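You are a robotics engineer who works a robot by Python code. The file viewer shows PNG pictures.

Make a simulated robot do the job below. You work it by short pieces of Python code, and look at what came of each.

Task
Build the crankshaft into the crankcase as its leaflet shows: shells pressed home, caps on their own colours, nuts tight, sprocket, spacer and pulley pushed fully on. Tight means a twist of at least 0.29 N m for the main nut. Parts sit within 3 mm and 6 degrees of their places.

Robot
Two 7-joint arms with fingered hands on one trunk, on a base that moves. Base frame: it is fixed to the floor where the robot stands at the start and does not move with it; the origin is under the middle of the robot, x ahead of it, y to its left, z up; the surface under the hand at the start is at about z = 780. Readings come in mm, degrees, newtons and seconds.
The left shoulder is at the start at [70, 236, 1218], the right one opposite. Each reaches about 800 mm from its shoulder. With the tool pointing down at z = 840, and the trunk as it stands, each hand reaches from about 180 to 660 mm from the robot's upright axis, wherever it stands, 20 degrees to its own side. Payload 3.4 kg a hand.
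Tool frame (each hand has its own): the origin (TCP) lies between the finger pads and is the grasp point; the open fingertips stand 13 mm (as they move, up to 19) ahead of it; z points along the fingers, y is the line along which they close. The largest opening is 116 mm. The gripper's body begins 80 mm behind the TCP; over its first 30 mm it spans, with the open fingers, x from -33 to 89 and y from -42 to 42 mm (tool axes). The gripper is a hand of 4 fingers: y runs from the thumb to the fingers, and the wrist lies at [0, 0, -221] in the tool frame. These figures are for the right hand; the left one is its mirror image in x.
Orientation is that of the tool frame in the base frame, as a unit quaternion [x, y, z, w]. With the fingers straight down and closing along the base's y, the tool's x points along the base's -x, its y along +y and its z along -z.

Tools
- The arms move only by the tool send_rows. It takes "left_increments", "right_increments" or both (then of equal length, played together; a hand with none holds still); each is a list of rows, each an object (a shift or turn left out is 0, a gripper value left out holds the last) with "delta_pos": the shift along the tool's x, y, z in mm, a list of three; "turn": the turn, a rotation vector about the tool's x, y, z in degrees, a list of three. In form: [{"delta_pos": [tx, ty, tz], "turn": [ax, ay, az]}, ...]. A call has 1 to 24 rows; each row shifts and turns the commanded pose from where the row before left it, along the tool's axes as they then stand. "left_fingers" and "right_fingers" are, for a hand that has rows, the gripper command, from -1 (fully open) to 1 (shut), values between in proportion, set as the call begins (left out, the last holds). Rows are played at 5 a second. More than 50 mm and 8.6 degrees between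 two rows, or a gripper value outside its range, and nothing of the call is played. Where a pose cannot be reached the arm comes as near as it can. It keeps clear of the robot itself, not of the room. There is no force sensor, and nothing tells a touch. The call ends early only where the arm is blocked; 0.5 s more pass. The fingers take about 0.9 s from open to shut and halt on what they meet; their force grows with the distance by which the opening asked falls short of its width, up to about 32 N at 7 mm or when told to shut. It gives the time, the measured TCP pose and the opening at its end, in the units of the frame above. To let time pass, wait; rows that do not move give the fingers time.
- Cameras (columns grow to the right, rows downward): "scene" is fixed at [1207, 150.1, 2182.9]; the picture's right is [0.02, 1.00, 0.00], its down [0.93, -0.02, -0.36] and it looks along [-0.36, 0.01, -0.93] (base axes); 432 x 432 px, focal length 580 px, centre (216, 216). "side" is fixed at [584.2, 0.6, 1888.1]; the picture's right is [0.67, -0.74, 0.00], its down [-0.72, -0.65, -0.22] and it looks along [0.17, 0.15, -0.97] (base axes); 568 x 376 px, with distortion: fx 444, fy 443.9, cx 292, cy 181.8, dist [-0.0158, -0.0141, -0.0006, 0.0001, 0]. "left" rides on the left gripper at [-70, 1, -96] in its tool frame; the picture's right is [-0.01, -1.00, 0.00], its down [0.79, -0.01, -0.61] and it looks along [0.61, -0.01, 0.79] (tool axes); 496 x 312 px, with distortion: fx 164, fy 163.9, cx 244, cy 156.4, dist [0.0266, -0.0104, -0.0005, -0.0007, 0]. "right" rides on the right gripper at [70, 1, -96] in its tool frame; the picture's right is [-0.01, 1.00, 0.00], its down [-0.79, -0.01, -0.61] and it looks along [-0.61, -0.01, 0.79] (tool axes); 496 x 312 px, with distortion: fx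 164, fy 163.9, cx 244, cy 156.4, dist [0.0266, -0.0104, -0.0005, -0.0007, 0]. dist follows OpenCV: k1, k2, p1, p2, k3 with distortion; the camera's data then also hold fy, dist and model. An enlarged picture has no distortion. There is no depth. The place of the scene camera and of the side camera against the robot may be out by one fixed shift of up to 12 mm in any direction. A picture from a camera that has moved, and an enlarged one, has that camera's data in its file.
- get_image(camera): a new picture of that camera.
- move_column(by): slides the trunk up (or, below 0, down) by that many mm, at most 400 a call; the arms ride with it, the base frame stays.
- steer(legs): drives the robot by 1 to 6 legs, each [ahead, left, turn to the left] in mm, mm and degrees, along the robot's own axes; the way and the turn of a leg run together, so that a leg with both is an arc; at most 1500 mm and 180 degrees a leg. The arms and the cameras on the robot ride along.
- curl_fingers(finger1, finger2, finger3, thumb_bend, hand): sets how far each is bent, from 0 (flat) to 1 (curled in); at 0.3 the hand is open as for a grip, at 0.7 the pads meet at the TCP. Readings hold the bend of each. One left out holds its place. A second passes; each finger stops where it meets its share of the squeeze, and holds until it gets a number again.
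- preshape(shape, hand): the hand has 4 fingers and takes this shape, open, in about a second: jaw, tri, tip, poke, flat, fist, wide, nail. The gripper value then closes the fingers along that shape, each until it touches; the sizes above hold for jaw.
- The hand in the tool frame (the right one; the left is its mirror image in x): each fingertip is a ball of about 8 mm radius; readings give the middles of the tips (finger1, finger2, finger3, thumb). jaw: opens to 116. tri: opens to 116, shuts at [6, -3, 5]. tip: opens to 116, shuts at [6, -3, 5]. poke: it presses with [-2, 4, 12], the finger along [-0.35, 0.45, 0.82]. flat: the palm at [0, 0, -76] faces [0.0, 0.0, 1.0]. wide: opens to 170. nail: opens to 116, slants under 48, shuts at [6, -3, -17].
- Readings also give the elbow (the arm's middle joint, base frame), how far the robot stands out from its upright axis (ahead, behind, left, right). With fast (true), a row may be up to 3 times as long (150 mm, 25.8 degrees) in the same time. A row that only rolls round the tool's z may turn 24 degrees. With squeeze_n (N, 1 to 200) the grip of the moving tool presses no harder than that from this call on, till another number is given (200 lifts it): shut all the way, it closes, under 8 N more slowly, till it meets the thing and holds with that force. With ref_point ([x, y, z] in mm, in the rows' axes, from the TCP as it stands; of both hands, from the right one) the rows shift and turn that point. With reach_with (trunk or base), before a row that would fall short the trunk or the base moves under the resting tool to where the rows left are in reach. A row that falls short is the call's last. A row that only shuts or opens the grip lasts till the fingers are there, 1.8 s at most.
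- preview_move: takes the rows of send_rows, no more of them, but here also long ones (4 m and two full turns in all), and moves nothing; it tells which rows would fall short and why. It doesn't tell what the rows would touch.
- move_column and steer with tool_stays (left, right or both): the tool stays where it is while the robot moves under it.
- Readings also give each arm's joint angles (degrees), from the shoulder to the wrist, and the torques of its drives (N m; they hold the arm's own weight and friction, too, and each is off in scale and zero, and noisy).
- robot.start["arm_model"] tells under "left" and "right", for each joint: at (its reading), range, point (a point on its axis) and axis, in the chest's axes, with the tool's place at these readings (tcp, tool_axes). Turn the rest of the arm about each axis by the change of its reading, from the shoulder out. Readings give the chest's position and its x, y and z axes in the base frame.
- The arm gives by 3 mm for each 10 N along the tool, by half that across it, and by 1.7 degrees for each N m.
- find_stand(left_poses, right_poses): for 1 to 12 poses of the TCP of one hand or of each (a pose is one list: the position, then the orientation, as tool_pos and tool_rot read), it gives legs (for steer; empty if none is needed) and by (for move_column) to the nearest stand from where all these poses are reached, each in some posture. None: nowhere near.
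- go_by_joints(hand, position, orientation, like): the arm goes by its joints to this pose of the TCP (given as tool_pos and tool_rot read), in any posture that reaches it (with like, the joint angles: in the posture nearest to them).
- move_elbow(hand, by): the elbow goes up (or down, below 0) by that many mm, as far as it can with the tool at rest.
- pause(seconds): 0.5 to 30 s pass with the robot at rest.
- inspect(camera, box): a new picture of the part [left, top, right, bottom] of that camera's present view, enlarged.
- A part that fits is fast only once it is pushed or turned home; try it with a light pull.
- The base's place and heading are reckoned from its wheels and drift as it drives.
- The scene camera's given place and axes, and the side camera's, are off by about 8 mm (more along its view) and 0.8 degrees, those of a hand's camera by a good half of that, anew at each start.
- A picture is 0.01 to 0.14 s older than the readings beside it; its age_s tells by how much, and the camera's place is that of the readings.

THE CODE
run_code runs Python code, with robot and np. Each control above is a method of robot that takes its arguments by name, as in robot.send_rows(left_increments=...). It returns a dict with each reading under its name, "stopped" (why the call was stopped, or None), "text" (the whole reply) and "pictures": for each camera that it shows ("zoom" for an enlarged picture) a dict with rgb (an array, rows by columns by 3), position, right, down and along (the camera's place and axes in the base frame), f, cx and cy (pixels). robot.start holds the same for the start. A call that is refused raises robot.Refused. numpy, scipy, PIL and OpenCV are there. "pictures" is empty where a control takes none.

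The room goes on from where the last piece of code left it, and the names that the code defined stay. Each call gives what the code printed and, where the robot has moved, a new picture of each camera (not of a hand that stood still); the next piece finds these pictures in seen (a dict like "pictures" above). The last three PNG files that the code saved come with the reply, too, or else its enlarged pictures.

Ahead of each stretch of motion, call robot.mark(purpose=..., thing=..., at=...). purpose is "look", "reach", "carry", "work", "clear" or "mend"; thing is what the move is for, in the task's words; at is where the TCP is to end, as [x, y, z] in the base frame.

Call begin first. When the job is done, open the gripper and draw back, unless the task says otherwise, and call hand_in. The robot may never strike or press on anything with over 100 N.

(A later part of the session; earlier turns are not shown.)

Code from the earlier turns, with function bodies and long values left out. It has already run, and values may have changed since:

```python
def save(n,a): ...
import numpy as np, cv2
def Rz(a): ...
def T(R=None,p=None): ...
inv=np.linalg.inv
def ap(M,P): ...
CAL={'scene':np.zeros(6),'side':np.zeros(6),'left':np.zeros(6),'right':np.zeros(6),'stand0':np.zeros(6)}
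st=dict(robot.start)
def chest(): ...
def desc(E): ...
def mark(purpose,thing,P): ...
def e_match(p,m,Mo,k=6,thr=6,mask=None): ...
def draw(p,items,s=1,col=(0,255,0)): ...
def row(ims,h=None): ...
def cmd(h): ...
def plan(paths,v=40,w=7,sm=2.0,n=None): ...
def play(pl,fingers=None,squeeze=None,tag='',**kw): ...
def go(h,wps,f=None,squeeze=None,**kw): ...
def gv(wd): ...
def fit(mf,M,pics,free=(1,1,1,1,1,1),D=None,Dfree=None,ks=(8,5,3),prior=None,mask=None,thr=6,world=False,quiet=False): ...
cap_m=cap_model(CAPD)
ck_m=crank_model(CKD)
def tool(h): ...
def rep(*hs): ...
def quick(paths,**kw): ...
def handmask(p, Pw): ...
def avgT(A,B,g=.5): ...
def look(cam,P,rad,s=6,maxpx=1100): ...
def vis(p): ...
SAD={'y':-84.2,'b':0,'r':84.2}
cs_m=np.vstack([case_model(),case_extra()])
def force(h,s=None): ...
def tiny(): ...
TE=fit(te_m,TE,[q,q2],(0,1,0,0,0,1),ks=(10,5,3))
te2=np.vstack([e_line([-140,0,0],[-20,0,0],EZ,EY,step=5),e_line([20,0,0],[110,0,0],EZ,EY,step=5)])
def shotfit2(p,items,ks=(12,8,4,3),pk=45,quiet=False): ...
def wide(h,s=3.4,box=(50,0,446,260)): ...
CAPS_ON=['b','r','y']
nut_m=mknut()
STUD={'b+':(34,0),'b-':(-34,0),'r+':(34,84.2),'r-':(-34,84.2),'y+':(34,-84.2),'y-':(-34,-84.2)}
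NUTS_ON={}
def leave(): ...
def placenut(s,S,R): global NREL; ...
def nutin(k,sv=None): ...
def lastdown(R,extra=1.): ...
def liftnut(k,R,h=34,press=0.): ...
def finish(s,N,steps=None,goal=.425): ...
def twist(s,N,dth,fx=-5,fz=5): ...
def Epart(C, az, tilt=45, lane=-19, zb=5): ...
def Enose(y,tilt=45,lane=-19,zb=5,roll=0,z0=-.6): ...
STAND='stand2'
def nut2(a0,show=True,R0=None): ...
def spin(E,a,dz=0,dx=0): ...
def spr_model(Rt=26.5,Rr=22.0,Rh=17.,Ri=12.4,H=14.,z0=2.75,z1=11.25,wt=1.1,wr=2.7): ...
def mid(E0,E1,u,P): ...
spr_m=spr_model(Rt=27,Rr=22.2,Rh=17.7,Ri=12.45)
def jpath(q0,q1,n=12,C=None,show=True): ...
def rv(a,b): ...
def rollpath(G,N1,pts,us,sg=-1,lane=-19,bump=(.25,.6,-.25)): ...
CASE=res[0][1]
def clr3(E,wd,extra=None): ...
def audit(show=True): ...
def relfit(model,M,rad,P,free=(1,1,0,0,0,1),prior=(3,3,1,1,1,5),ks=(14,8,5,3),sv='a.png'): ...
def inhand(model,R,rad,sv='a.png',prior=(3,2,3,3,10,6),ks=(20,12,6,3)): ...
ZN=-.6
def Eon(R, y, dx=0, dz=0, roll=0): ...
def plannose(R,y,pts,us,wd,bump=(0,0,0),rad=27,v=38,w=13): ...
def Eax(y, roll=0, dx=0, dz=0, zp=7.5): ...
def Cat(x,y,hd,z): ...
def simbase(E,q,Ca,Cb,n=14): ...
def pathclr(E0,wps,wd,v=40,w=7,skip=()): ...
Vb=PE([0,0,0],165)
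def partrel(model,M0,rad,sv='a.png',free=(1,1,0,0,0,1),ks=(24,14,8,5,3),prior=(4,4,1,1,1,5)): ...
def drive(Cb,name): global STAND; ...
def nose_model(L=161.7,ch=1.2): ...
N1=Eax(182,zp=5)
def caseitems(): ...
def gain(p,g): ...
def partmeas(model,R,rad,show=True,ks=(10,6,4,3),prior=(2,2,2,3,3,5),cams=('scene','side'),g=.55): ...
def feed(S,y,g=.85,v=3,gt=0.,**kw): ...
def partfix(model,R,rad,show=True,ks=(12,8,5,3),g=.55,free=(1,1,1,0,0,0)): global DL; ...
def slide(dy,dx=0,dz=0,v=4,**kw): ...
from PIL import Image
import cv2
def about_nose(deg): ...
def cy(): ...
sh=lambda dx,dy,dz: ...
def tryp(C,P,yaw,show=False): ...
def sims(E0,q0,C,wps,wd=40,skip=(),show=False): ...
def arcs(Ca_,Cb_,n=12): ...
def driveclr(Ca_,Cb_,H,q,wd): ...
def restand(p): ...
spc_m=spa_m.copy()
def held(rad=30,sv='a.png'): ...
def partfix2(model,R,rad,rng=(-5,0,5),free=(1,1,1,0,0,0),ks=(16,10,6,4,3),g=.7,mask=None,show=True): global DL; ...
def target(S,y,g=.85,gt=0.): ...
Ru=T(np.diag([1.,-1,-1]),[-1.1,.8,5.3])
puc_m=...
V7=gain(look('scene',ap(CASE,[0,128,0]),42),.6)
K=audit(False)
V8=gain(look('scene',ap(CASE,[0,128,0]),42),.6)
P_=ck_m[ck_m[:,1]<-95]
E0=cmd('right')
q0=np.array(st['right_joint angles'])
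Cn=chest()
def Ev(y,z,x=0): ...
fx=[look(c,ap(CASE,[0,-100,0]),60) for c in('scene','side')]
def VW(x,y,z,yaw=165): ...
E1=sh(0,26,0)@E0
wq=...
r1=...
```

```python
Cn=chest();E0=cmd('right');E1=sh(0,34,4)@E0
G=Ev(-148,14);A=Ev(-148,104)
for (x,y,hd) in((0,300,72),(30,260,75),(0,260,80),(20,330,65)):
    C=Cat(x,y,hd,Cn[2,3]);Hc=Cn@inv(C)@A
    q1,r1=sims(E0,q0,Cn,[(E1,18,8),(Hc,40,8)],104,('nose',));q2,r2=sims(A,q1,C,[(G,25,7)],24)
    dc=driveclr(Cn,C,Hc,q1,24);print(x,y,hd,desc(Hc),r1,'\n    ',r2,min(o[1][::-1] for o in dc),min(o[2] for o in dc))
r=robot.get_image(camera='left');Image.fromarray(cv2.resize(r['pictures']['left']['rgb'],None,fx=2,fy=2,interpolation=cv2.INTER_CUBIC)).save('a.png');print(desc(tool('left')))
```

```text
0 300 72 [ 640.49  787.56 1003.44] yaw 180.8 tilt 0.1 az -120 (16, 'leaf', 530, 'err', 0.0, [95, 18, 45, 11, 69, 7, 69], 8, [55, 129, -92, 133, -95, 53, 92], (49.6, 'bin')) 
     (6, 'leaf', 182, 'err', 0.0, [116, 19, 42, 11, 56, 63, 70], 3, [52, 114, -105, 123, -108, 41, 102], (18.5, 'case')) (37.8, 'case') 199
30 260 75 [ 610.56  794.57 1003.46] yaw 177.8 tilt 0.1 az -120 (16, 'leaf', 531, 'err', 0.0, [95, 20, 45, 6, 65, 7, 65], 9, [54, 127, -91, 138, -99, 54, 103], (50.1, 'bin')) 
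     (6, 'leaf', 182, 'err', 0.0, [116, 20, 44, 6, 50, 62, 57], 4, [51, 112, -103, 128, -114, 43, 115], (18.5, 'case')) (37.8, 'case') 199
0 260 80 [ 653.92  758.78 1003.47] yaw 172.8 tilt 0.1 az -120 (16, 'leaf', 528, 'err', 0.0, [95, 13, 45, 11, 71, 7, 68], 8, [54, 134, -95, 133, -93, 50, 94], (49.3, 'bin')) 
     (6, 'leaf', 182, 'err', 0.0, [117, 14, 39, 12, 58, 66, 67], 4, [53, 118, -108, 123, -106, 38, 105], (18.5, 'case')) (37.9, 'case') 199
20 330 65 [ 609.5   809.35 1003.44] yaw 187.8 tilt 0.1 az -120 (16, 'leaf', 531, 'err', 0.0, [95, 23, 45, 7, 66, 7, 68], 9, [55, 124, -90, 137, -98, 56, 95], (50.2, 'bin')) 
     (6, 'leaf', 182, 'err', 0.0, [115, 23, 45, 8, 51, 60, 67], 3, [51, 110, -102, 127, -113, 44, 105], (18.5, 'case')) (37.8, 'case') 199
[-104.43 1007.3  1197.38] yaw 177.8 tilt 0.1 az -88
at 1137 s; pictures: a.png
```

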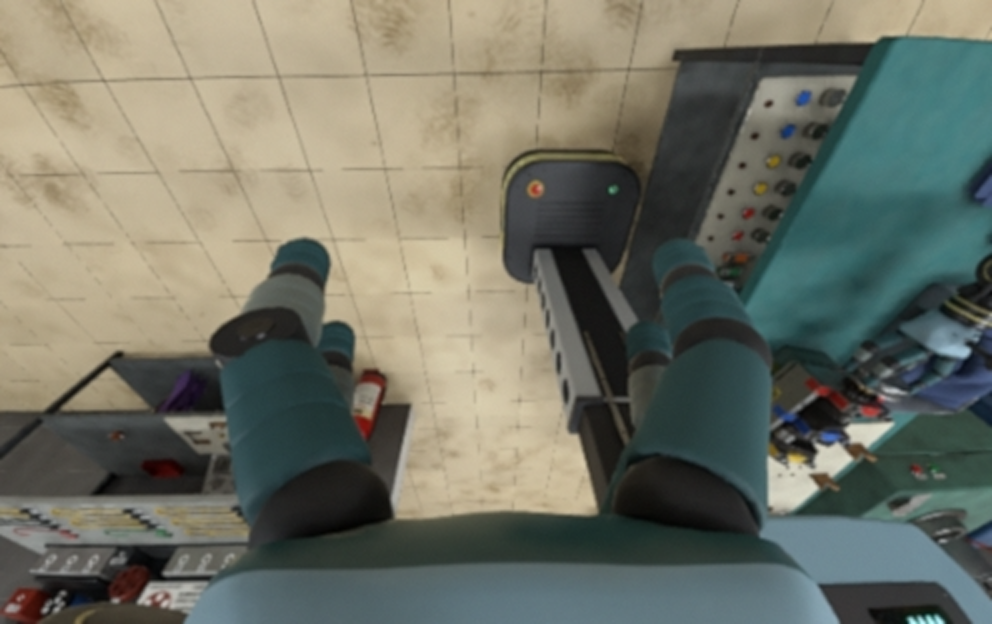

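```python
Cq=Cat(0,300,72,Cn[2,3]);Hc=Cn@inv(Cq)@A
mark('clear','pulley',Hc[:3,3])
c0=cmd('right');c1=sh(0,1.2,0)@c0
play({'right':[sh(0,.6,0)@c0,c1,c1,c1]},{'right':gv(106)})
print(st['right_fingertips'],st['right_grip_width'])
assert st['right_grip_width']>98
go('right',[(sh(0,34,4)@c1,18,8),(Hc,40,8)]);rep('right')
V9=gain(look('scene',ap(CASE,[0,128,0]),42),.6);save('b.png',row([draw(V8,[],2),draw(V9,[],2)],700))
def stack(show=True):
    K=audit(False);So=CASE@T(None,[0,0,ZN]);ky=(inv(CASE)@K)[1,3];V=[gain(look(c,ap(CASE,[0,128,0]),56),.65) for c in('scene','side')];it=[]
    Rn=np.array([[1,0,0],[0,0,1],[0,-1,0.]])
    for nm,m,y0,fr in(('sprocket',spr_m,107,(0,0,1,0,0,1)),('spacer',spc_m,121,(0,0,1,0,0,0)),('pulley',puc_m,138.5,(0,0,1,1,1,0))):
        res=[]
        for dy in(-2,0,2):
            for a in((0,7,14) if nm=='sprocket' else (0,)):
                M=fit(m,So@T(Rn@Rz(a),[0,y0+ky+dy,0]),V,fr,ks=(6,4,3,2),quiet=True,prior=[4,4,4,3,3,10]);res.append((sum(len(e_match(v,m,M,1.5,5,None)[0]) for v in V),M))
        n,M=max(res,key=lambda r:r[0]);S=inv(So)@M;it.append((m,M))
        print(nm,'y %.2f  off its place: to case %.2f, to crank %.2f'%(S[1,3],S[1,3]-y0,S[1,3]-y0-ky),'tilt',np.degrees(S[[0,2],2]).round(1),'phase %.1f'%((np.degrees(np.arctan2(-S[2,0],S[0,0]))+10)%20-10),n)
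    if show: save('a.png',row([draw(v,it,2) for v in V],900))
    return K
K=stack()
```

```text
[[18.7, 61.1, 5.0], [-18.5, 61.0, 5.7], [-18.3, -61.0, 4.9], [18.3, -62.0, 5.2]] 108.4
right [ 640.89  789.07 1002.67] yaw 180.9 tilt 0.2 az -128 w 108.4 q [ 56 129 -93 133 -95  54  92] elbow [ 628.  544. 1402.] leaf 525 lag [-1.51 -0.42  0.78 -0.08  0.08 -0.12] t 1142.0 cz 1324.5
case moved [ 0.01 -0.    0.  ]
crank [ 0.   -2.58 -0.6   0.   -0.04 -0.  ]
cap y [-0.51  0.13 -0.67 -0.57]; cap b [-0.44 -0.24 -0.54 -0.02]; cap r [ 0.47 -0.82 -0.17 -0.02]; 
b+ z 35.5 turned -7.0; b- z 35.7 turned 0.3; y- z 35.7 turned 1.4; y+ z 35.3 turned 1.5; r- z 35.8 turned 1.1; r+ z 35.6 turned 0.8; [545.9 474.9 900.1] -15.0
sprocket y 105.02  off its place: to case -1.98, to crank 0.60 tilt [ 0. -0.] phase 0.3 162
spacer y 118.87  off its place: to case -2.13, to crank 0.45 tilt [ 0. -0.] phase 0.0 85
pulley y 136.44  off its place: to case -2.06, to crank 0.52 tilt [0.  0.3] phase 0.0 196
at 1142 s; pictures: scene, right, side, b.png, a.png
```

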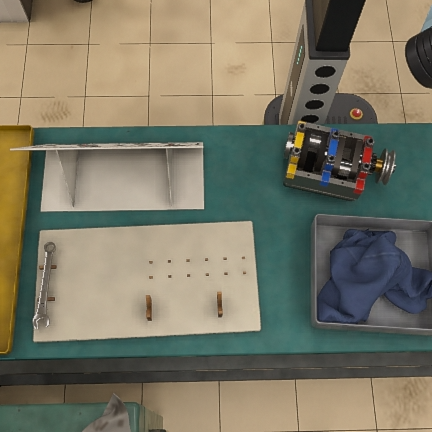

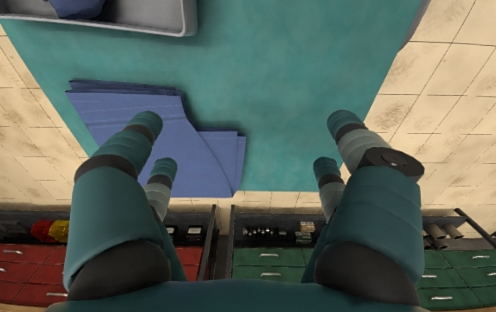

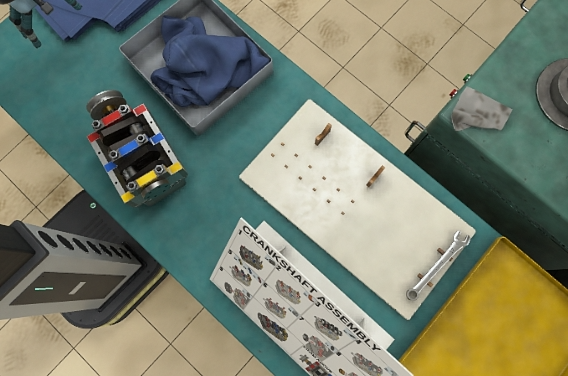

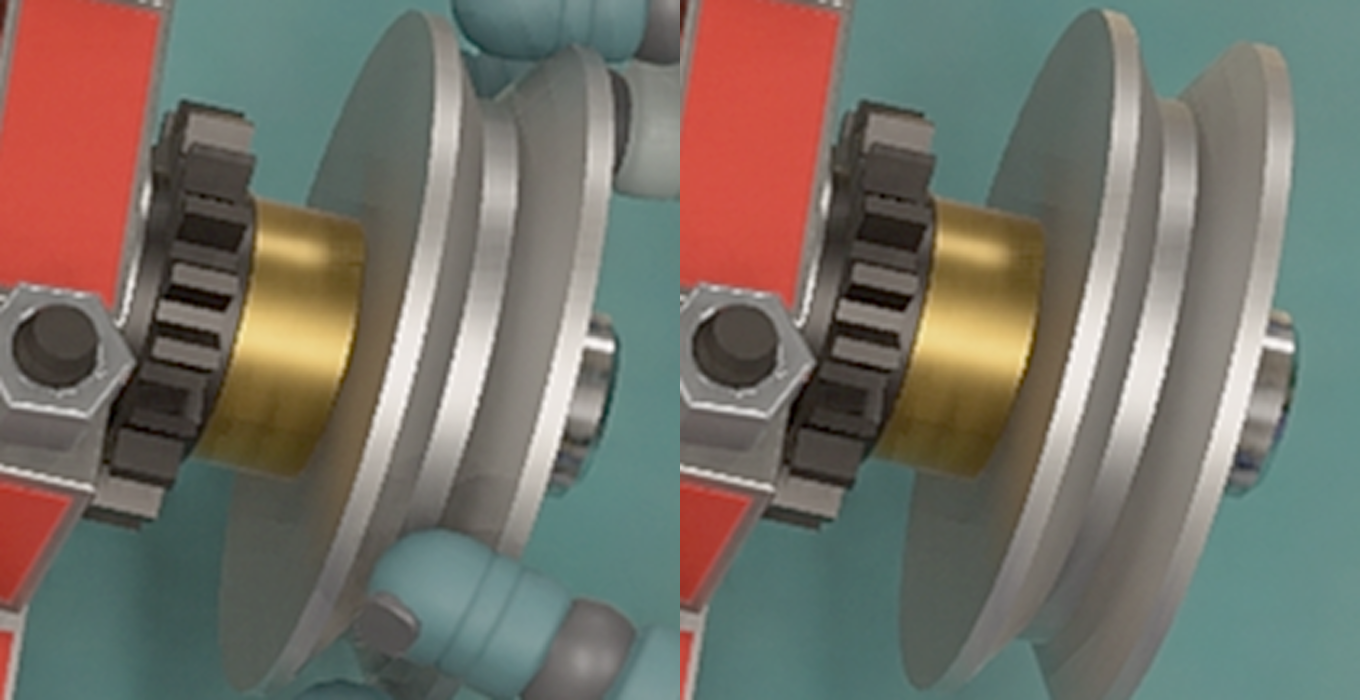

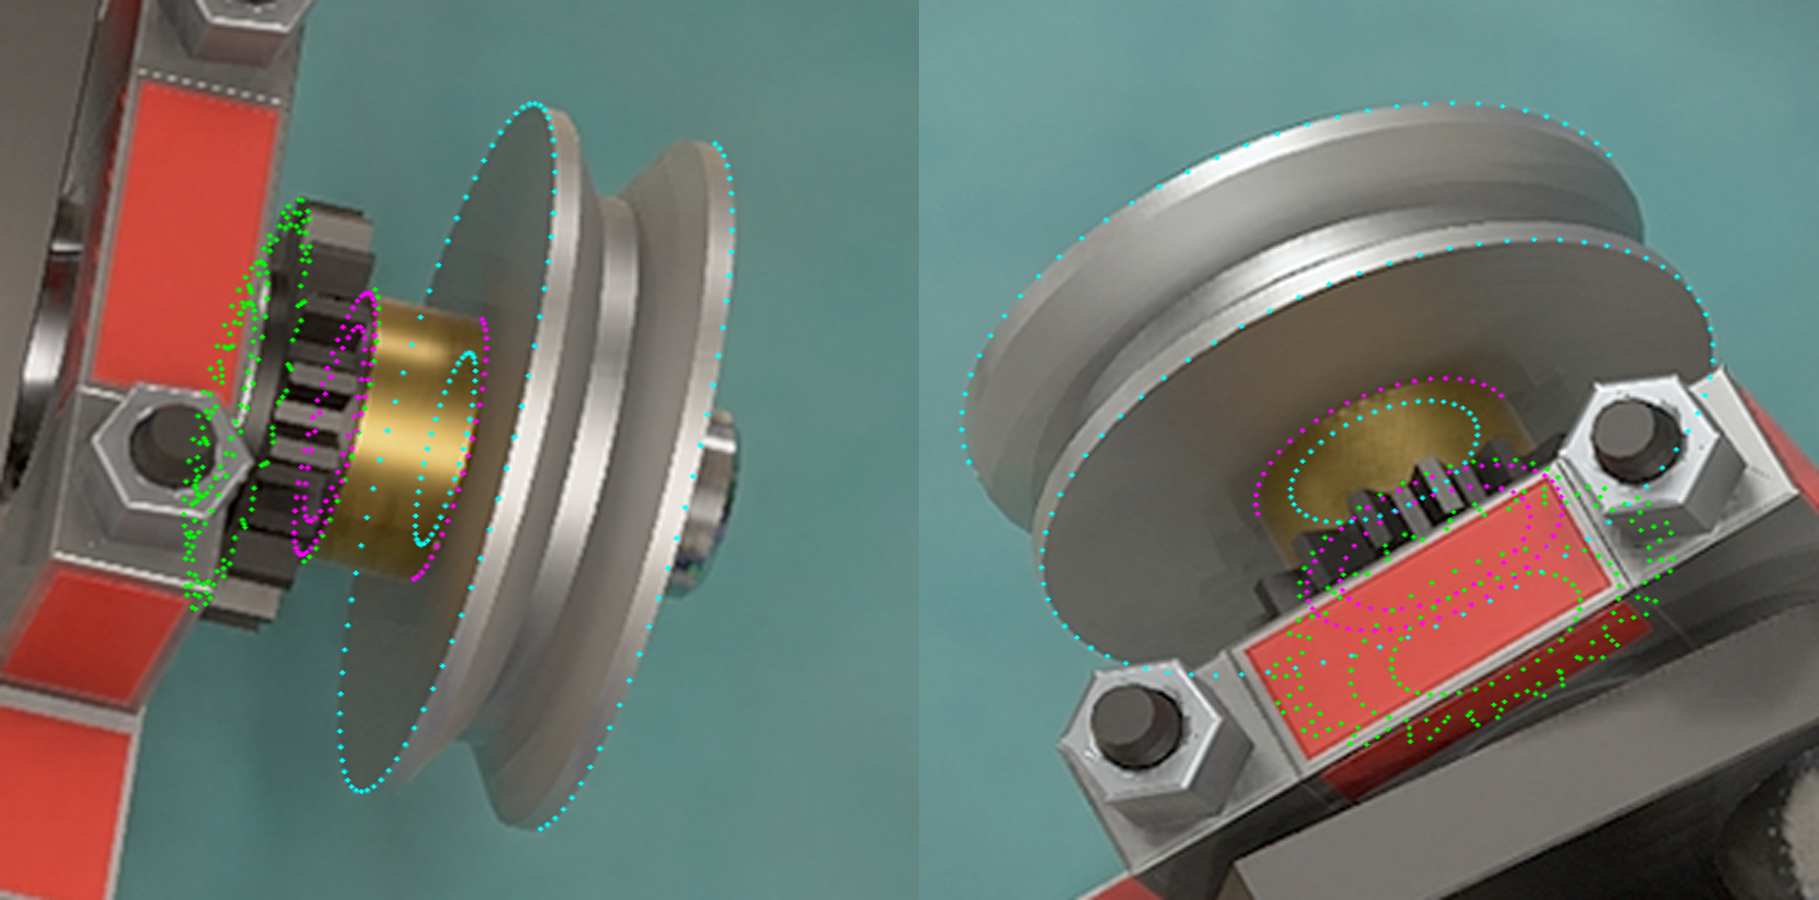

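```python
mark('mend','crankshaft',Ev(-136,14)[:3,3])
Cn=chest();Cq=Cat(0,300,72,Cn[2,3]);dc=driveclr(Cn,Cq,cmd('right'),st['right_joint angles'],108);print(dc)
assert min(o[1][1] for o in dc)>30
drive(Cq,'stand8');rep('right');print(desc(chest()))
KY=-2.55;items=caseitems()+[(nut_m,CASE@T(Rz(a_),[*STUD[k],35.7])) for k,a_ in NUTS_ON.items()]+[(te2,TE)]
p=wide('right');save('a.png',draw(p,items))
```

```text
[([640.0, 788.0], ('nose', 153.7), 526), ([634.0, 745.0], ('nose', 121.7), 496), ([626.0, 703.0], ('nose', 96.9), 468), ([617.0, 660.0], ('case', 78.1), 443), ([607.0, 618.0], ('case', 47.6), 419), ([596.0, 577.0], ('case', 39.3), 395), ([584.0, 535.0], ('case', 39.3), 372), ([571.0, 494.0], ('case', 39.4), 339), ([557.0, 454.0], ('case', 39.4), 301), ([542.0, 413.0], ('case', 39.7), 264), ([525.0, 373.0], ('case', 40.9), 230), ([508.0, 334.0], ('case', 52.5), 200)]
leg [-340.   102.3  -15.8] to [ -6.6 299.3]
at -7.0 291.7 71.7 clock: 1144.8 left_tool_pos: [-154.8, 742.0, 1197.8] left_to
right [ 507.13  322.11 1002.39] yaw 164.4 tilt 0.1 az -167 w 108.4 q [ 56 129 -93 133 -95  54  92] elbow [ 423.   94. 1405.] leaf 190 lag [ 0.13  0.62  0.6  -0.03 -0.02 -0.02] t 1144.8 cz 1324.1
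[  -0.59  293.64 1323.72] yaw 267.3 tilt 180.0 az -56
at 1145 s; pictures: scene, right, left, side, a.png
```

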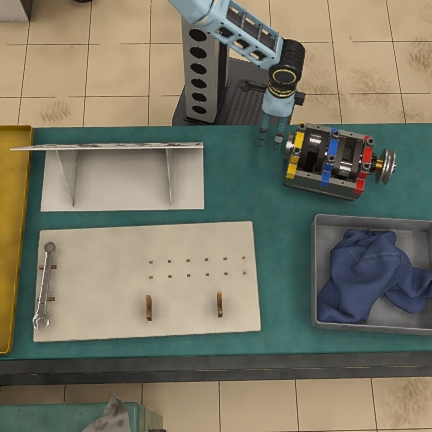

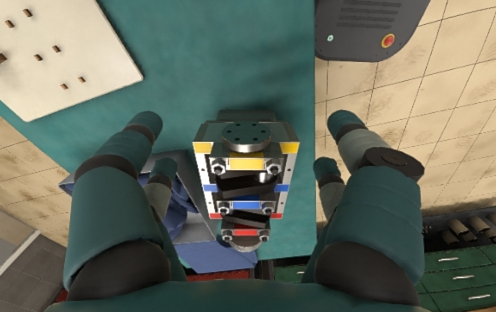

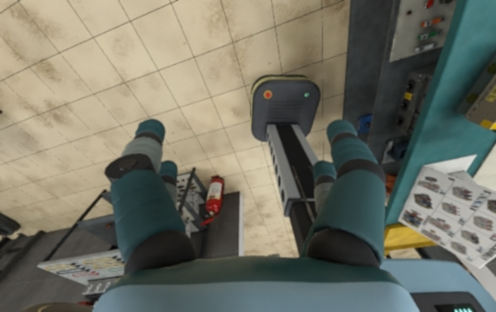

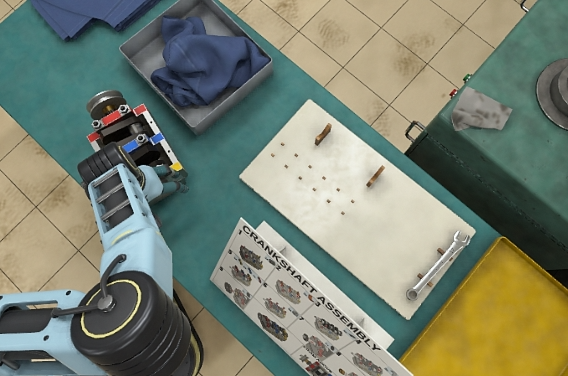

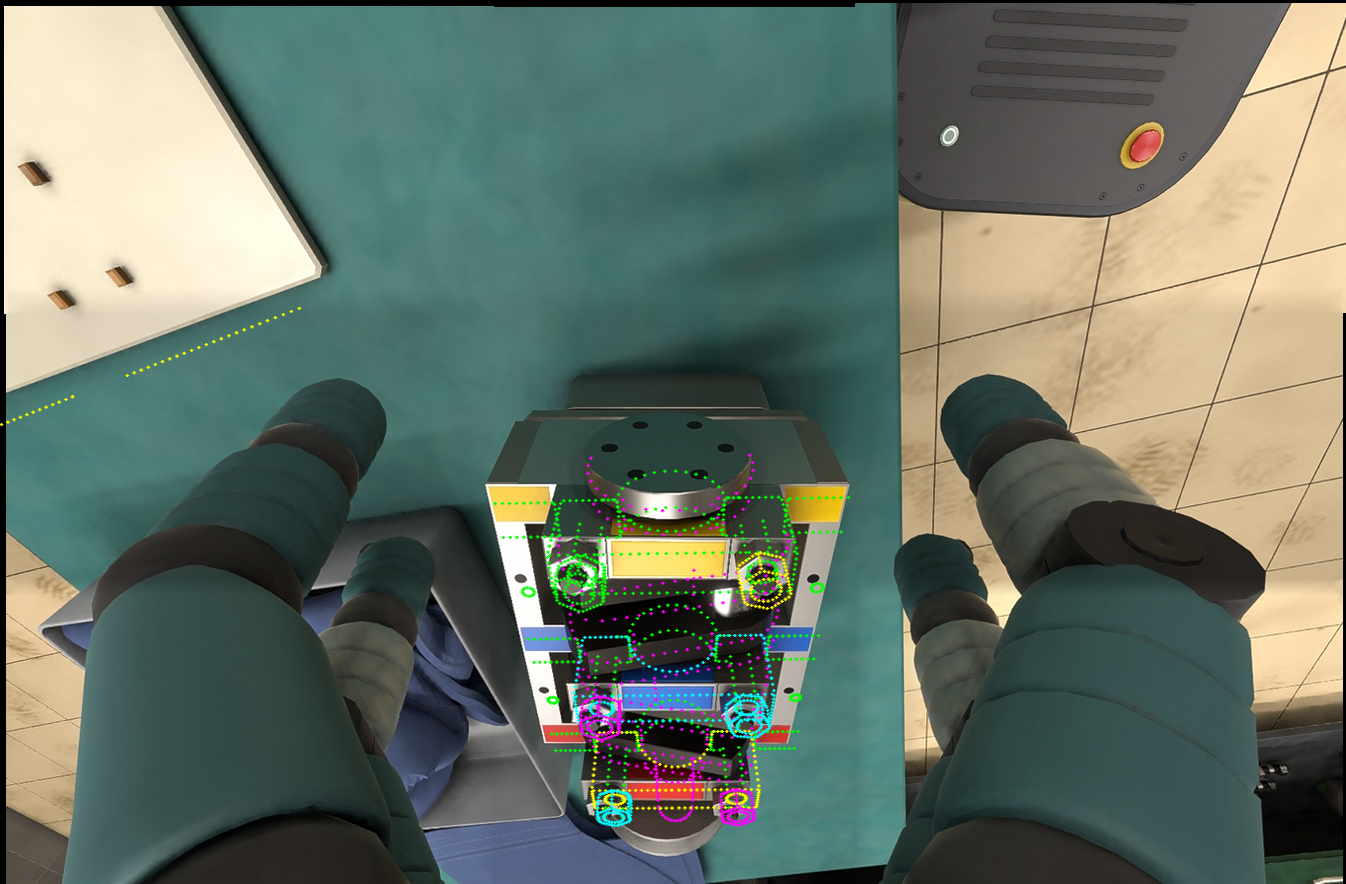

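```python
x0=np.array(CAL[STAND],float);res=[]
its=[(cs_m,CASE)]+[(cap_m,CASE@T(None,[0,SAD[j],0])) for j in CAPS_ON]+[(nut_m,CASE@T(Rz(a_),[*STUD[k],35.7])) for k,a_ in NUTS_ON.items()]+[(te2,TE)]
for dy,dyaw in((7,0),(7,1),(9,.5),(5,.5)):
    CAL[STAND]=x0+[0,dy,0,0,0,dyaw];shotfit2(p,its,ks=(10,6,4,3));n=sum(len(e_match(p,m,M,1.5,5,handmask)[0]) for m,M in its);res.append((n,CAL[STAND].copy(),CAL[p['shot']].copy()));print(n,desc(vis(p)))
n,CAL[STAND],CAL[p['shot']]=max(res,key=lambda r:r[0]);save('a.png',draw(p,its+[(ck_m,K)]))
print((inv(CASE)@vis(p))[:3,3]);restand(p);rep('right');print(cy())
```

```text
shot [ 0.12 -1.64 -0.92 -0.06 -0.01 -1.15] 931 0.35 pegs ['g4', 'h5', 'g5'] [ 0.2 -1.7  0.1 -0.6  0.9 -1.8]
841 [ 508.68  328.56 1003.31] yaw 165.5 tilt 0.2 az -178
shot [-1.61 -1.62 -0.91 -0.06 -0.01 -0.14] 934 0.35 pegs ['g4', 'h5', 'g5'] [ 0.2 -1.6  0.1 -0.6  0.9 -1.8]
842 [ 508.66  328.56 1003.3 ] yaw 165.5 tilt 0.2 az -179
shot [ 1.15 -2.13 -0.86 -0.04 -0.02 -0.65] 929 0.35 pegs ['g4', 'h5', 'g5'] [ 0.1 -2.   0.1 -0.8  0.9 -2.1]
842 [ 508.66  328.59 1003.25] yaw 165.5 tilt 0.2 az 179
shot [-2.66 -1.12 -0.95 -0.06 -0.01 -0.65] 931 0.35 pegs ['g4', 'h5', 'g5'] [ 0.2 -1.6  0.1 -0.6  0.9 -1.8]
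844 [ 508.68  328.53 1003.33] yaw 165.5 tilt 0.2 az -178
[   1.89 -151.04  103.25]
stand [ 4.71  0.49 -0.56  0.02  0.02  0.12] -> [6.72 3.66 0.08 0.02 0.02 0.64]
right [ 508.68  328.53 1003.02] yaw 165.4 tilt 0.1 az -166 w 108.4 q [ 56 129 -93 133 -95  54  92] elbow [ 428.   99. 1405.] leaf 195 lag [ 0.13  0.62  0.6  -0.03 -0.02 -0.02] t 1144.8 cz 1324.1
(array([   1.89, -151.04,  102.94]), array([   2.51, -150.91,  103.54]))
at 1145 s; pictures: a.png
```

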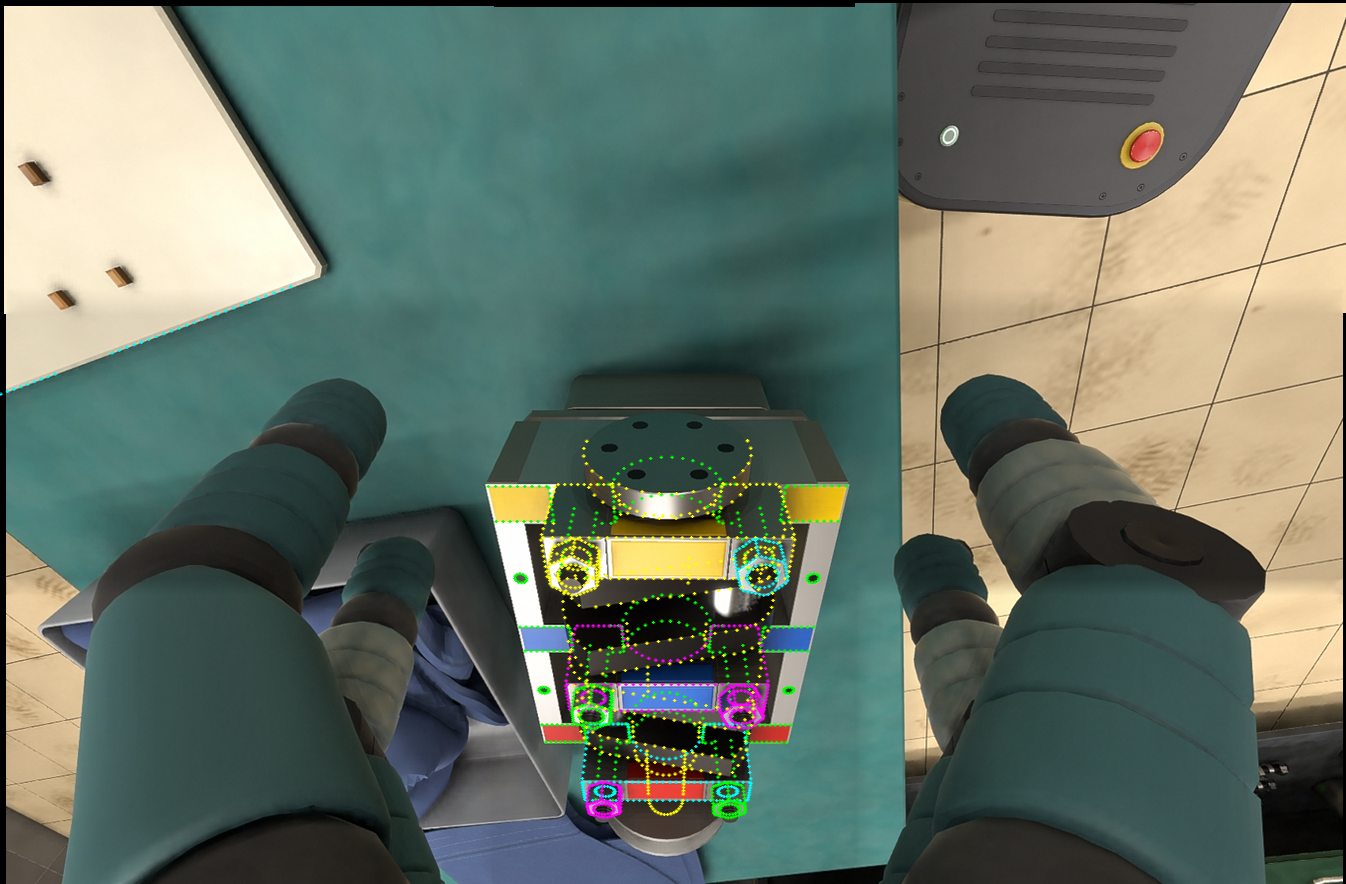

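```python
Rn=np.array([[1,0,0],[0,0,1],[0,-1,0.]])
def puly(y0):
    So=CASE@T(None,[0,0,ZN]);V=[gain(look(c,ap(CASE,[0,138,0]),56),.65) for c in('scene','side')];res=[]
    for dy in(-1.5,0,1.5):
        M=fit(puc_m,So@T(Rn,[0,y0+dy,0]),V,(0,0,1,0,0,0),ks=(6,4,3,2),quiet=True,prior=[4]*6);res.append((sum(len(e_match(v,puc_m,M,1.5,5,None)[0]) for v in V),M))
    n,M=max(res,key=lambda r:r[0]);return round((inv(So)@M)[1,3],2),n
pl=quick({'right':[(Ev(-149,50),22,7),(Ev(-147,10),14,7),(Ev(-141,10),4,7)]})
play(pl,{'right':gv(16)},squeeze=200);rep('right');print(st['right_fingertips'],cy());F0=force('right');print(F0.round(1),puly(136.4))
v=[gain(look(c,ap(CASE,[0,-115,10]),50),.65) for c in('scene',)]+[gain(look('right',ap(CASE,[0,-115,10]),45),.7)];save('a.png',row([draw(x,[],2) for x in v],750))
```

```text
right 9 rows; min leaf 183 max err 0.0 end [  54  111 -105  122 -108   42  104] [ 480.  142. 1362.] margin [115  19  42  11  56  62  68]
right [509.55 337.59 908.39] yaw 164.9 tilt 0.4 az -176 w 15.7 q [  52  112 -104  122 -108   41  104] elbow [ 481.  145. 1364.] leaf 186 lag [ 1.07 -0.4   1.69 -0.34  0.11  0.07] t 1147.1 cz 1324.5
[[19.1, 16.5, 5.4], [-18.4, 15.8, 4.9], [-19.1, -16.6, 4.5], [19.3, -15.9, 5.3]] (array([   0.39, -142.07,    8.31]), array([   0., -141.,   10.]))
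[-2.2 -0.2  0.8  0.1  0.6  0.1] (np.float64(136.39), 206)
at 1147 s; pictures: scene, right, side, a.png
```

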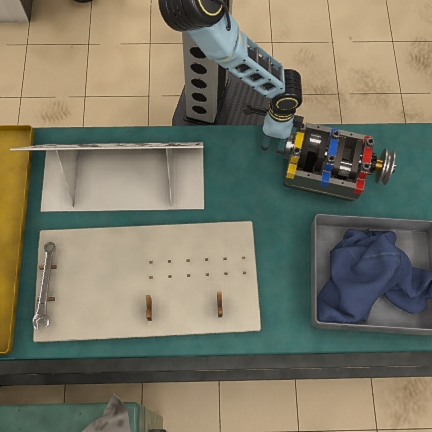

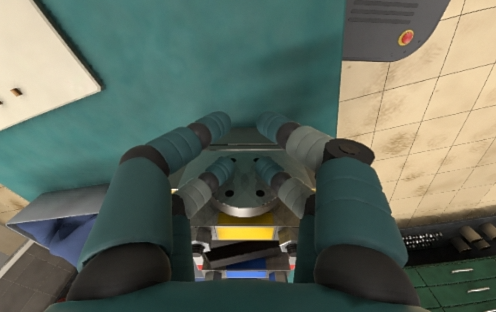

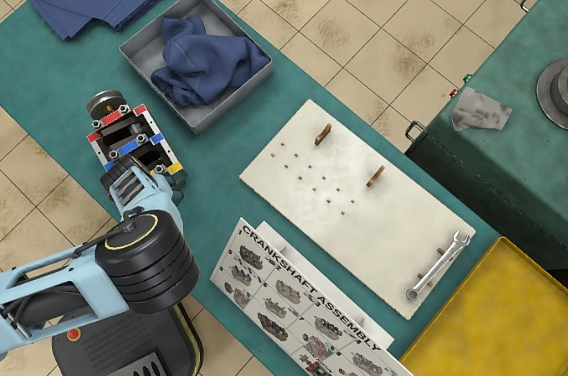

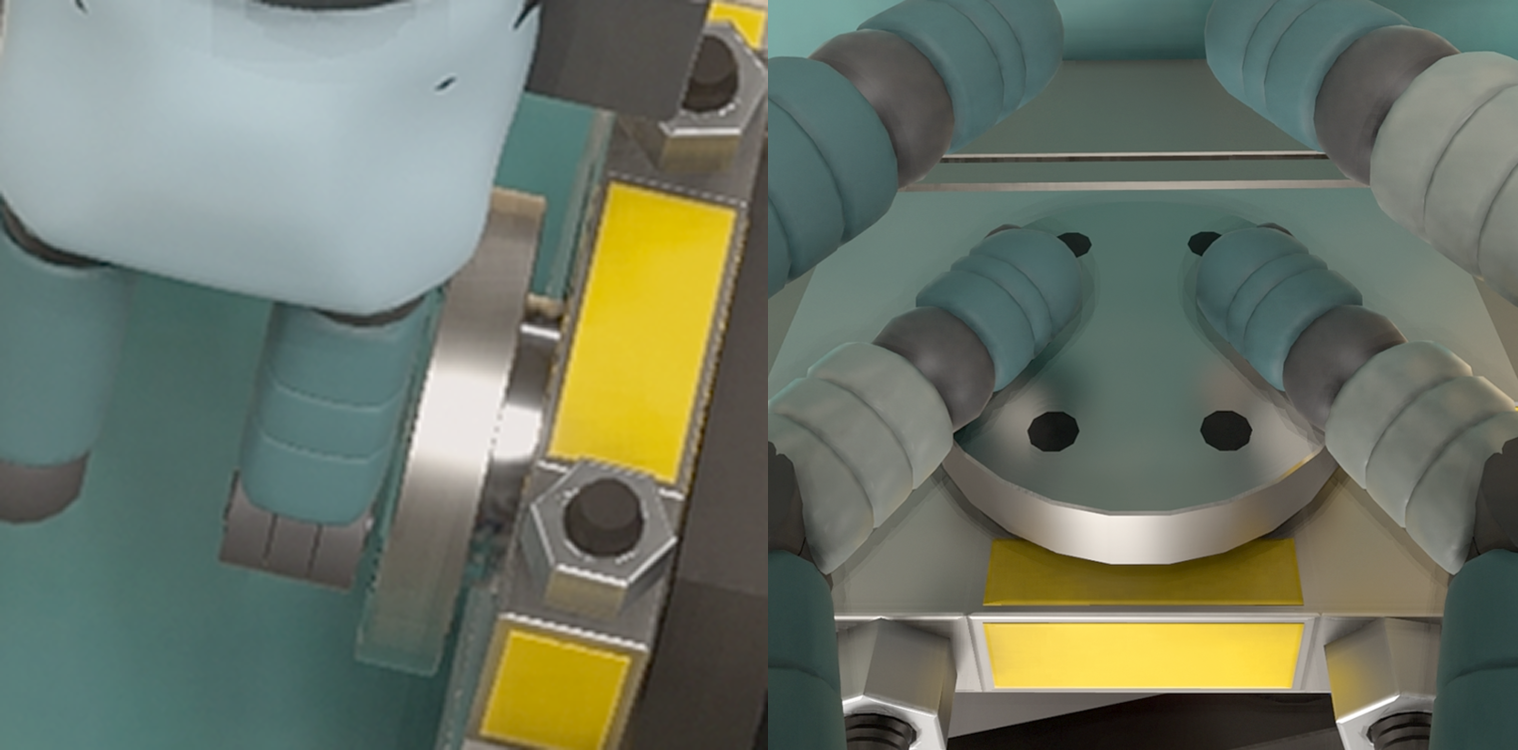

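```python
yp=136.4
for d in(7,2,2,1.5,1.5):
    slide(d,v=2);yp,n=puly(yp);f=force('right')-F0;print(d,yp,n,f.round(1),cy(),st['right_fingertips'][1:3])
    if yp>137.9 or np.linalg.norm(f[:3])>26 or st.get('stopped'): break
```

```text
7 136.51 202 [-4.5 -1.  -2.9 -0.2  0.  -0.1] (array([  -0.66, -136.18,    8.97]), array([   0., -134.,   10.])) [[-18.4, 15.8, 4.9], [-19.1, -16.6, 4.5]]
2 136.65 205 [-4.8 -1.6 -3.9 -0.1 -0.5 -0.1] (array([   0.58, -135.33,    9.35]), array([   0., -132.,   10.])) [[-19.1, 16.6, 5.2], [-18.3, -14.5, 4.4]]
2 136.81 204 [-10.7  -1.8  -0.8   0.   -0.1  -0. ] (array([  -0.29, -134.59,    8.51]), array([   0., -130.,   10.])) [[-19.0, 15.9, 4.4], [-19.1, -16.2, 5.0]]
1.5 137.02 203 [-11.7  -0.8  -0.    0.1  -0.1  -0. ] (array([  -0.36, -134.28,    8.49]), array([   0. , -128.5,   10. ])) [[-19.0, 15.9, 4.4], [-19.1, -16.2, 5.0]]
1.5 137.58 204 [-13.1  -0.5  -2.3   0.2  -0.6  -0. ] (array([   0.13, -134.73,    9.02]), array([  -0., -127.,   10.])) [[-19.0, 15.9, 4.4], [-19.1, -16.2, 5.0]]
at 1152 s; pictures: scene, right, left, side, 7596_zoom.png, 7597_zoom.png, 7598_zoom.png
```

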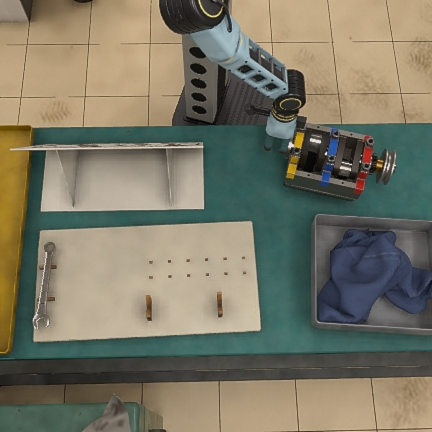

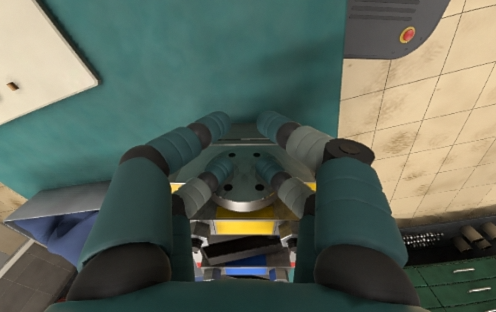

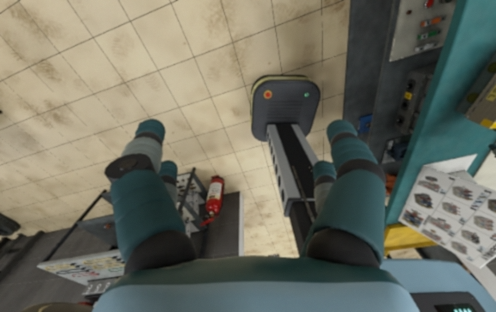

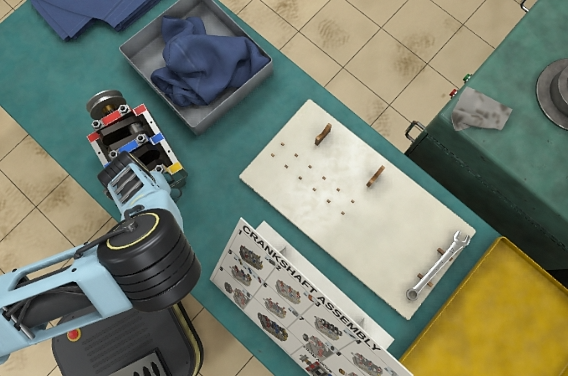

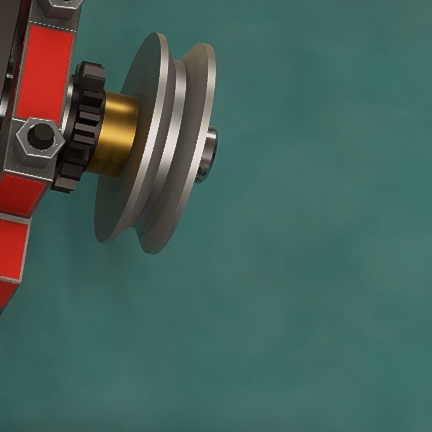

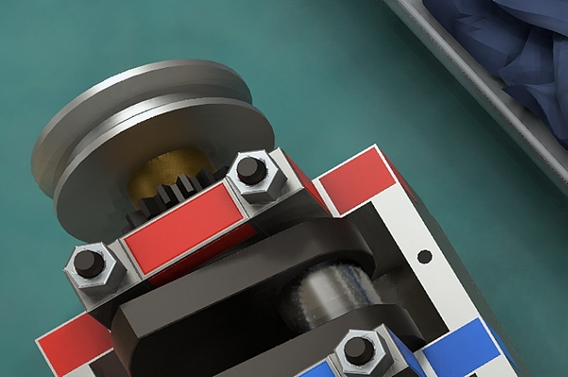

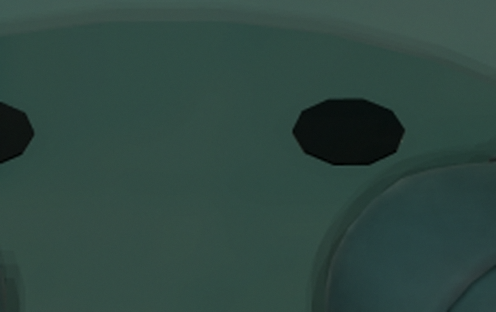

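```python
slide(1.2,v=1.2);yp,n=puly(yp);print(yp,n,(force('right')-F0).round(1),cy())
save('a.png',row([draw(gain(look('scene',ap(CASE,[0,128,0]),42),.6),[],2)],700));tiny()
```

```text
137.98 202 [-17.   -0.8  -0.6  -0.1   0.1  -0. ] (array([   0.03, -134.  ,    9.18]), array([  -0. , -125.8,   10. ]))
at 1152 s; pictures: scene, side, a.png, z.png
```

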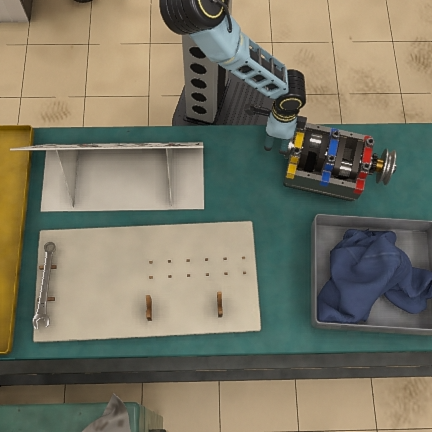

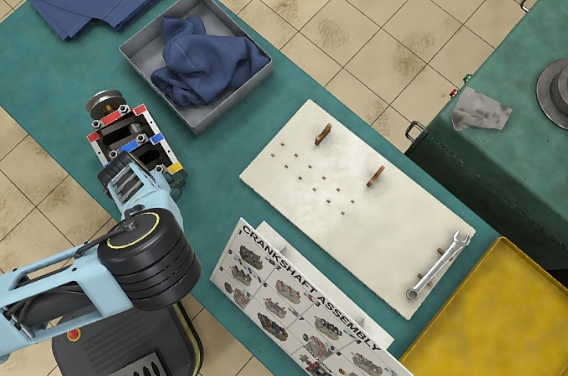

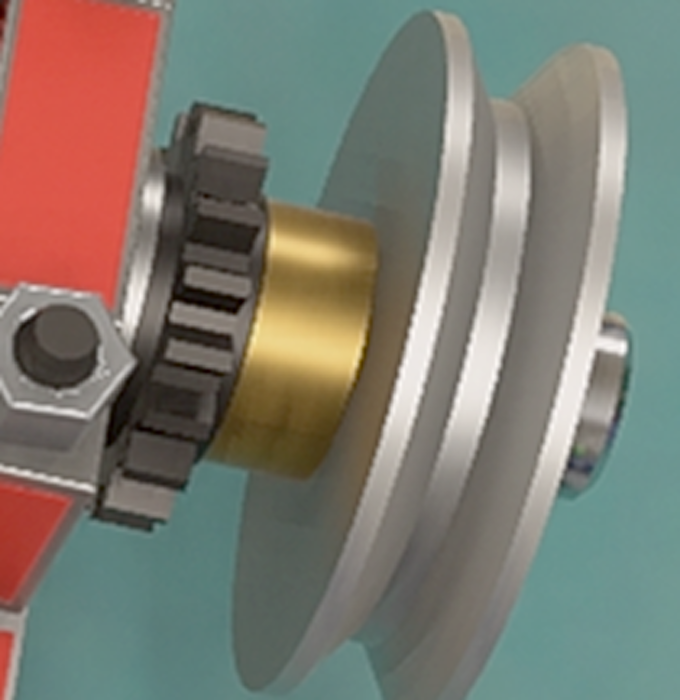

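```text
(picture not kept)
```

```python
c0=cmd('right');Ef=T(c0[:3,:3],[520,255,1000])
wq=[(sh(0,-26,2)@c0,10,7),(sh(8,-50,45)@c0,25,7),(Ef,30,7)]
q1,r1=sims(c0,st['right_joint angles'],chest(),wq,116);print(r1)
mark('clear','crankshaft',Ef[:3,3])
pl=plan({'right':wq});ps=pl['right'];print([round((inv(CASE)@e)[1,3]) for e in ps],[list(clr3(e,116).items())[0] for e in ps])
assert r1[2]>100
play({'right':ps[:3]}) if False else None
play(pl,{'right':-1});rep('right')
K=stack()
```

```text
(9, 'leaf', 128, 'err', 0.0, [117, 9, 44, 13, 56, 70, 67], 7, [51, 138, -99, 131, -90, 45, 78], (21.5, 'case'))
[-128, -135, -145, -156, -168, -182, -200, -214, -219] [('case', 5.6), ('case', 12.7), ('case', 21.5), ('case', 29.4), ('case', 39.1), ('case', 53.3), ('leaf', 74.1), ('leaf', 58.7), ('leaf', 53.3)]
right [517.44 256.56 999.39] yaw 165.1 tilt 0.2 az -156 w 115.7 q [  52  139 -100  131  -90   44   77] elbow [ 392.   83. 1437.] leaf 131 lag [-0.85  2.87  0.61 -0.13  0.1  -0.12] t 1154.7 cz 1326.9
case moved [ 0.05  0.12 -0.01]
crank [-0.   -0.95 -0.6  -0.    0.16  0.  ]
cap y [-0.43  0.13 -0.33 -0.56]; cap b [-0.44 -0.25 -0.37 -0.  ]; cap r [ 0.41 -0.82 -0.21 -0.  ]; 
b+ z 35.5 turned -6.8; b- z 35.7 turned 0.2; y- z 35.7 turned 0.6; y+ z 35.3 turned 1.7; r- z 35.8 turned 0.6; r+ z 35.7 turned 0.7; [545.9 475.  900.1] -15.0
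sprocket y 107.00  off its place: to case -0.00, to crank 0.95 tilt [0. 0.] phase -2.5 201
spacer y 120.49  off its place: to case -0.51, to crank 0.45 tilt [0. 0.] phase 0.0 93
pulley y 137.97  off its place: to case -0.53, to crank 0.42 tilt [0.  0.2] phase 0.0 201
at 1155 s; pictures: scene, right, left, side, a.png
```

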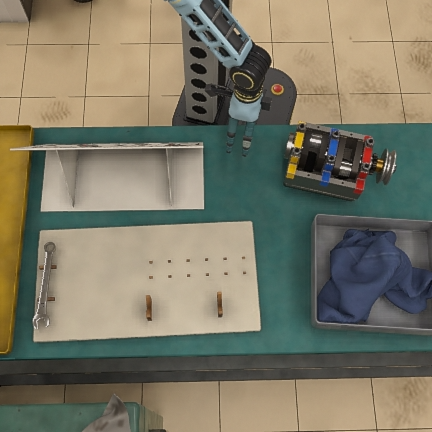

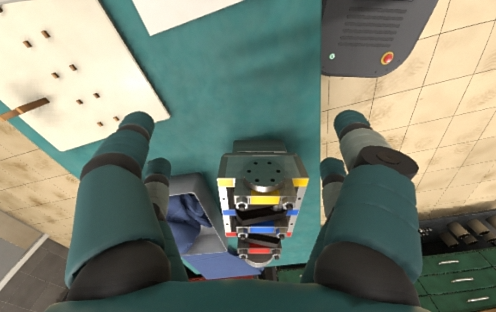

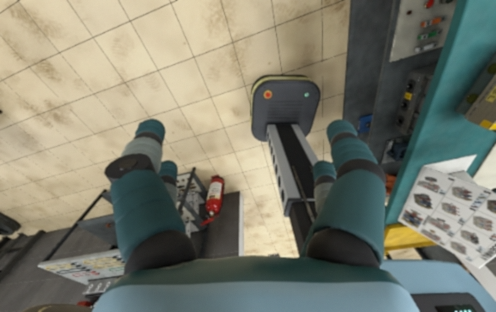

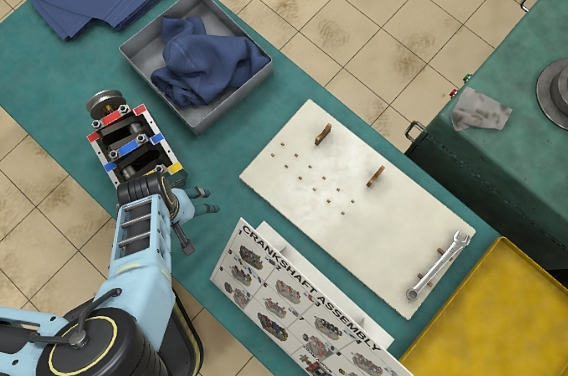

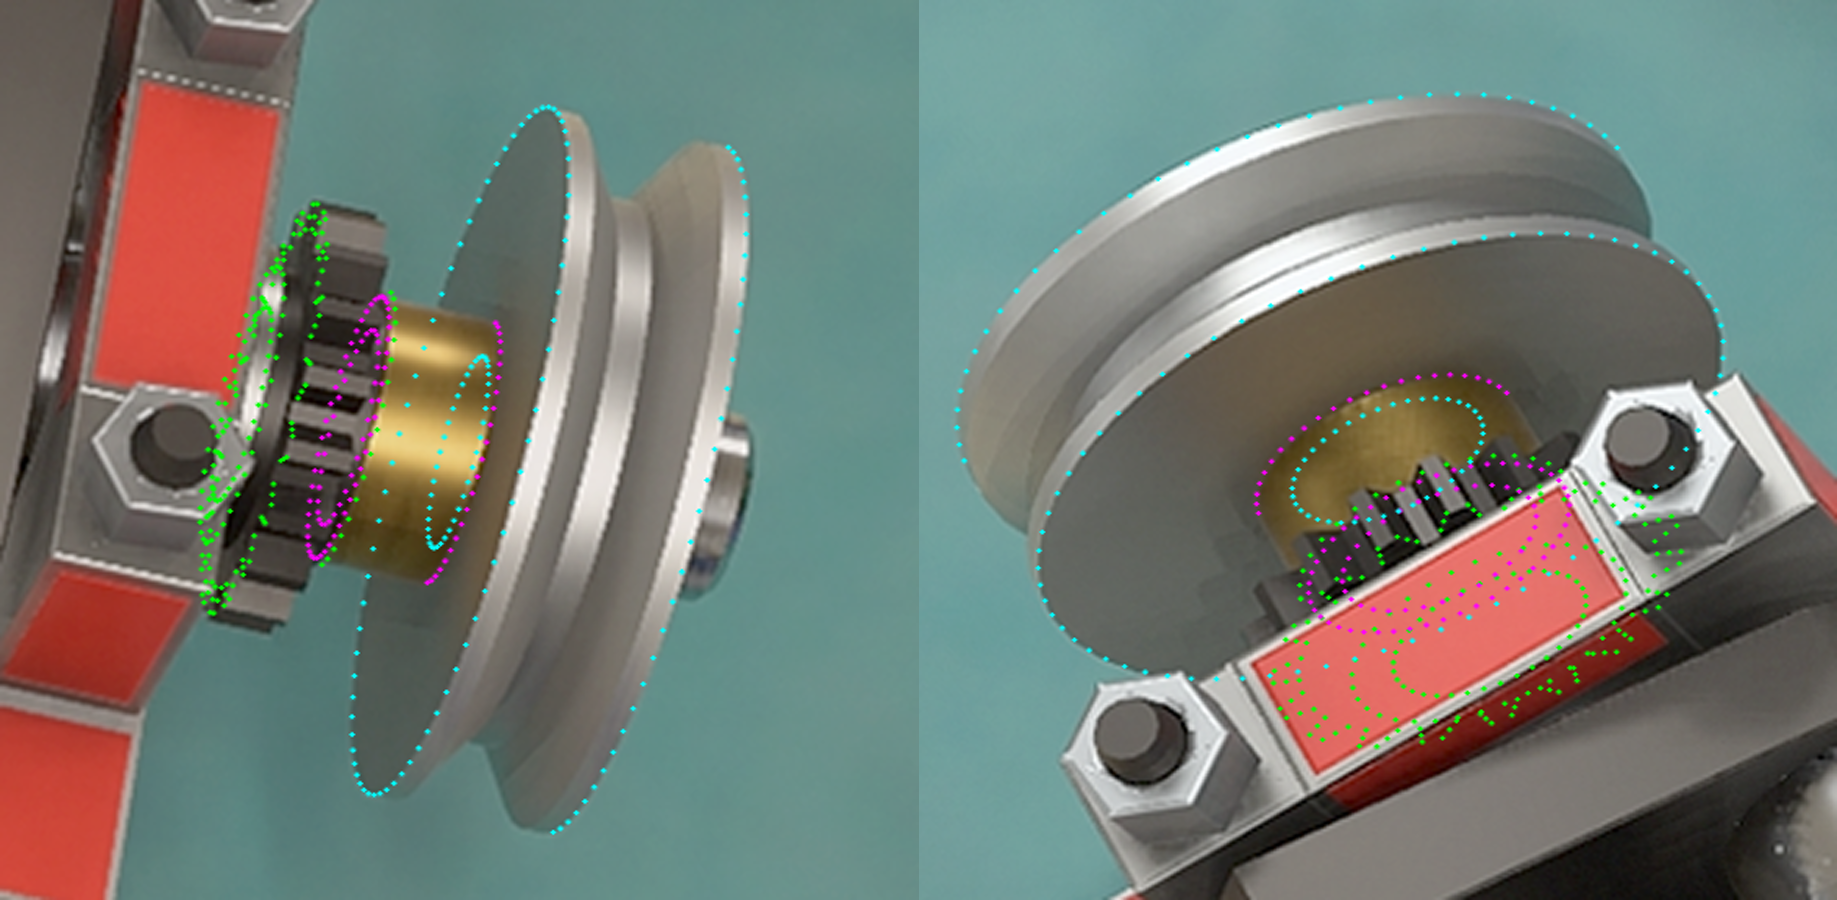

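```python
a=robot.start['pictures']['scene']['rgb'];b=robot.get_image(camera='scene')['pictures']['scene']['rgb']
Image.fromarray(cv2.resize(np.hstack([a,b]),None,fx=2,fy=2,interpolation=cv2.INTER_CUBIC)).save('a.png')
v=gain(look('scene',ap(CASE,[0,25,10]),150),.75);save('b.png',row([draw(v,[],2)],1000))
q=gain(look('right',ap(CASE,[0,-30,10]),95),.75);save('c.png',row([draw(q,[],2)],900))
print(NUTS_ON,st['right_grip_width'],st['left_grip_width'])
```

```text
{'b+': 59.3, 'b-': 23.8, 'y-': 13.6, 'y+': 57.1, 'r-': 5.2, 'r+': np.float64(3.6711721932984753)} 115.7 115.9
at 1155 s; pictures: a.png, b.png, c.png
```

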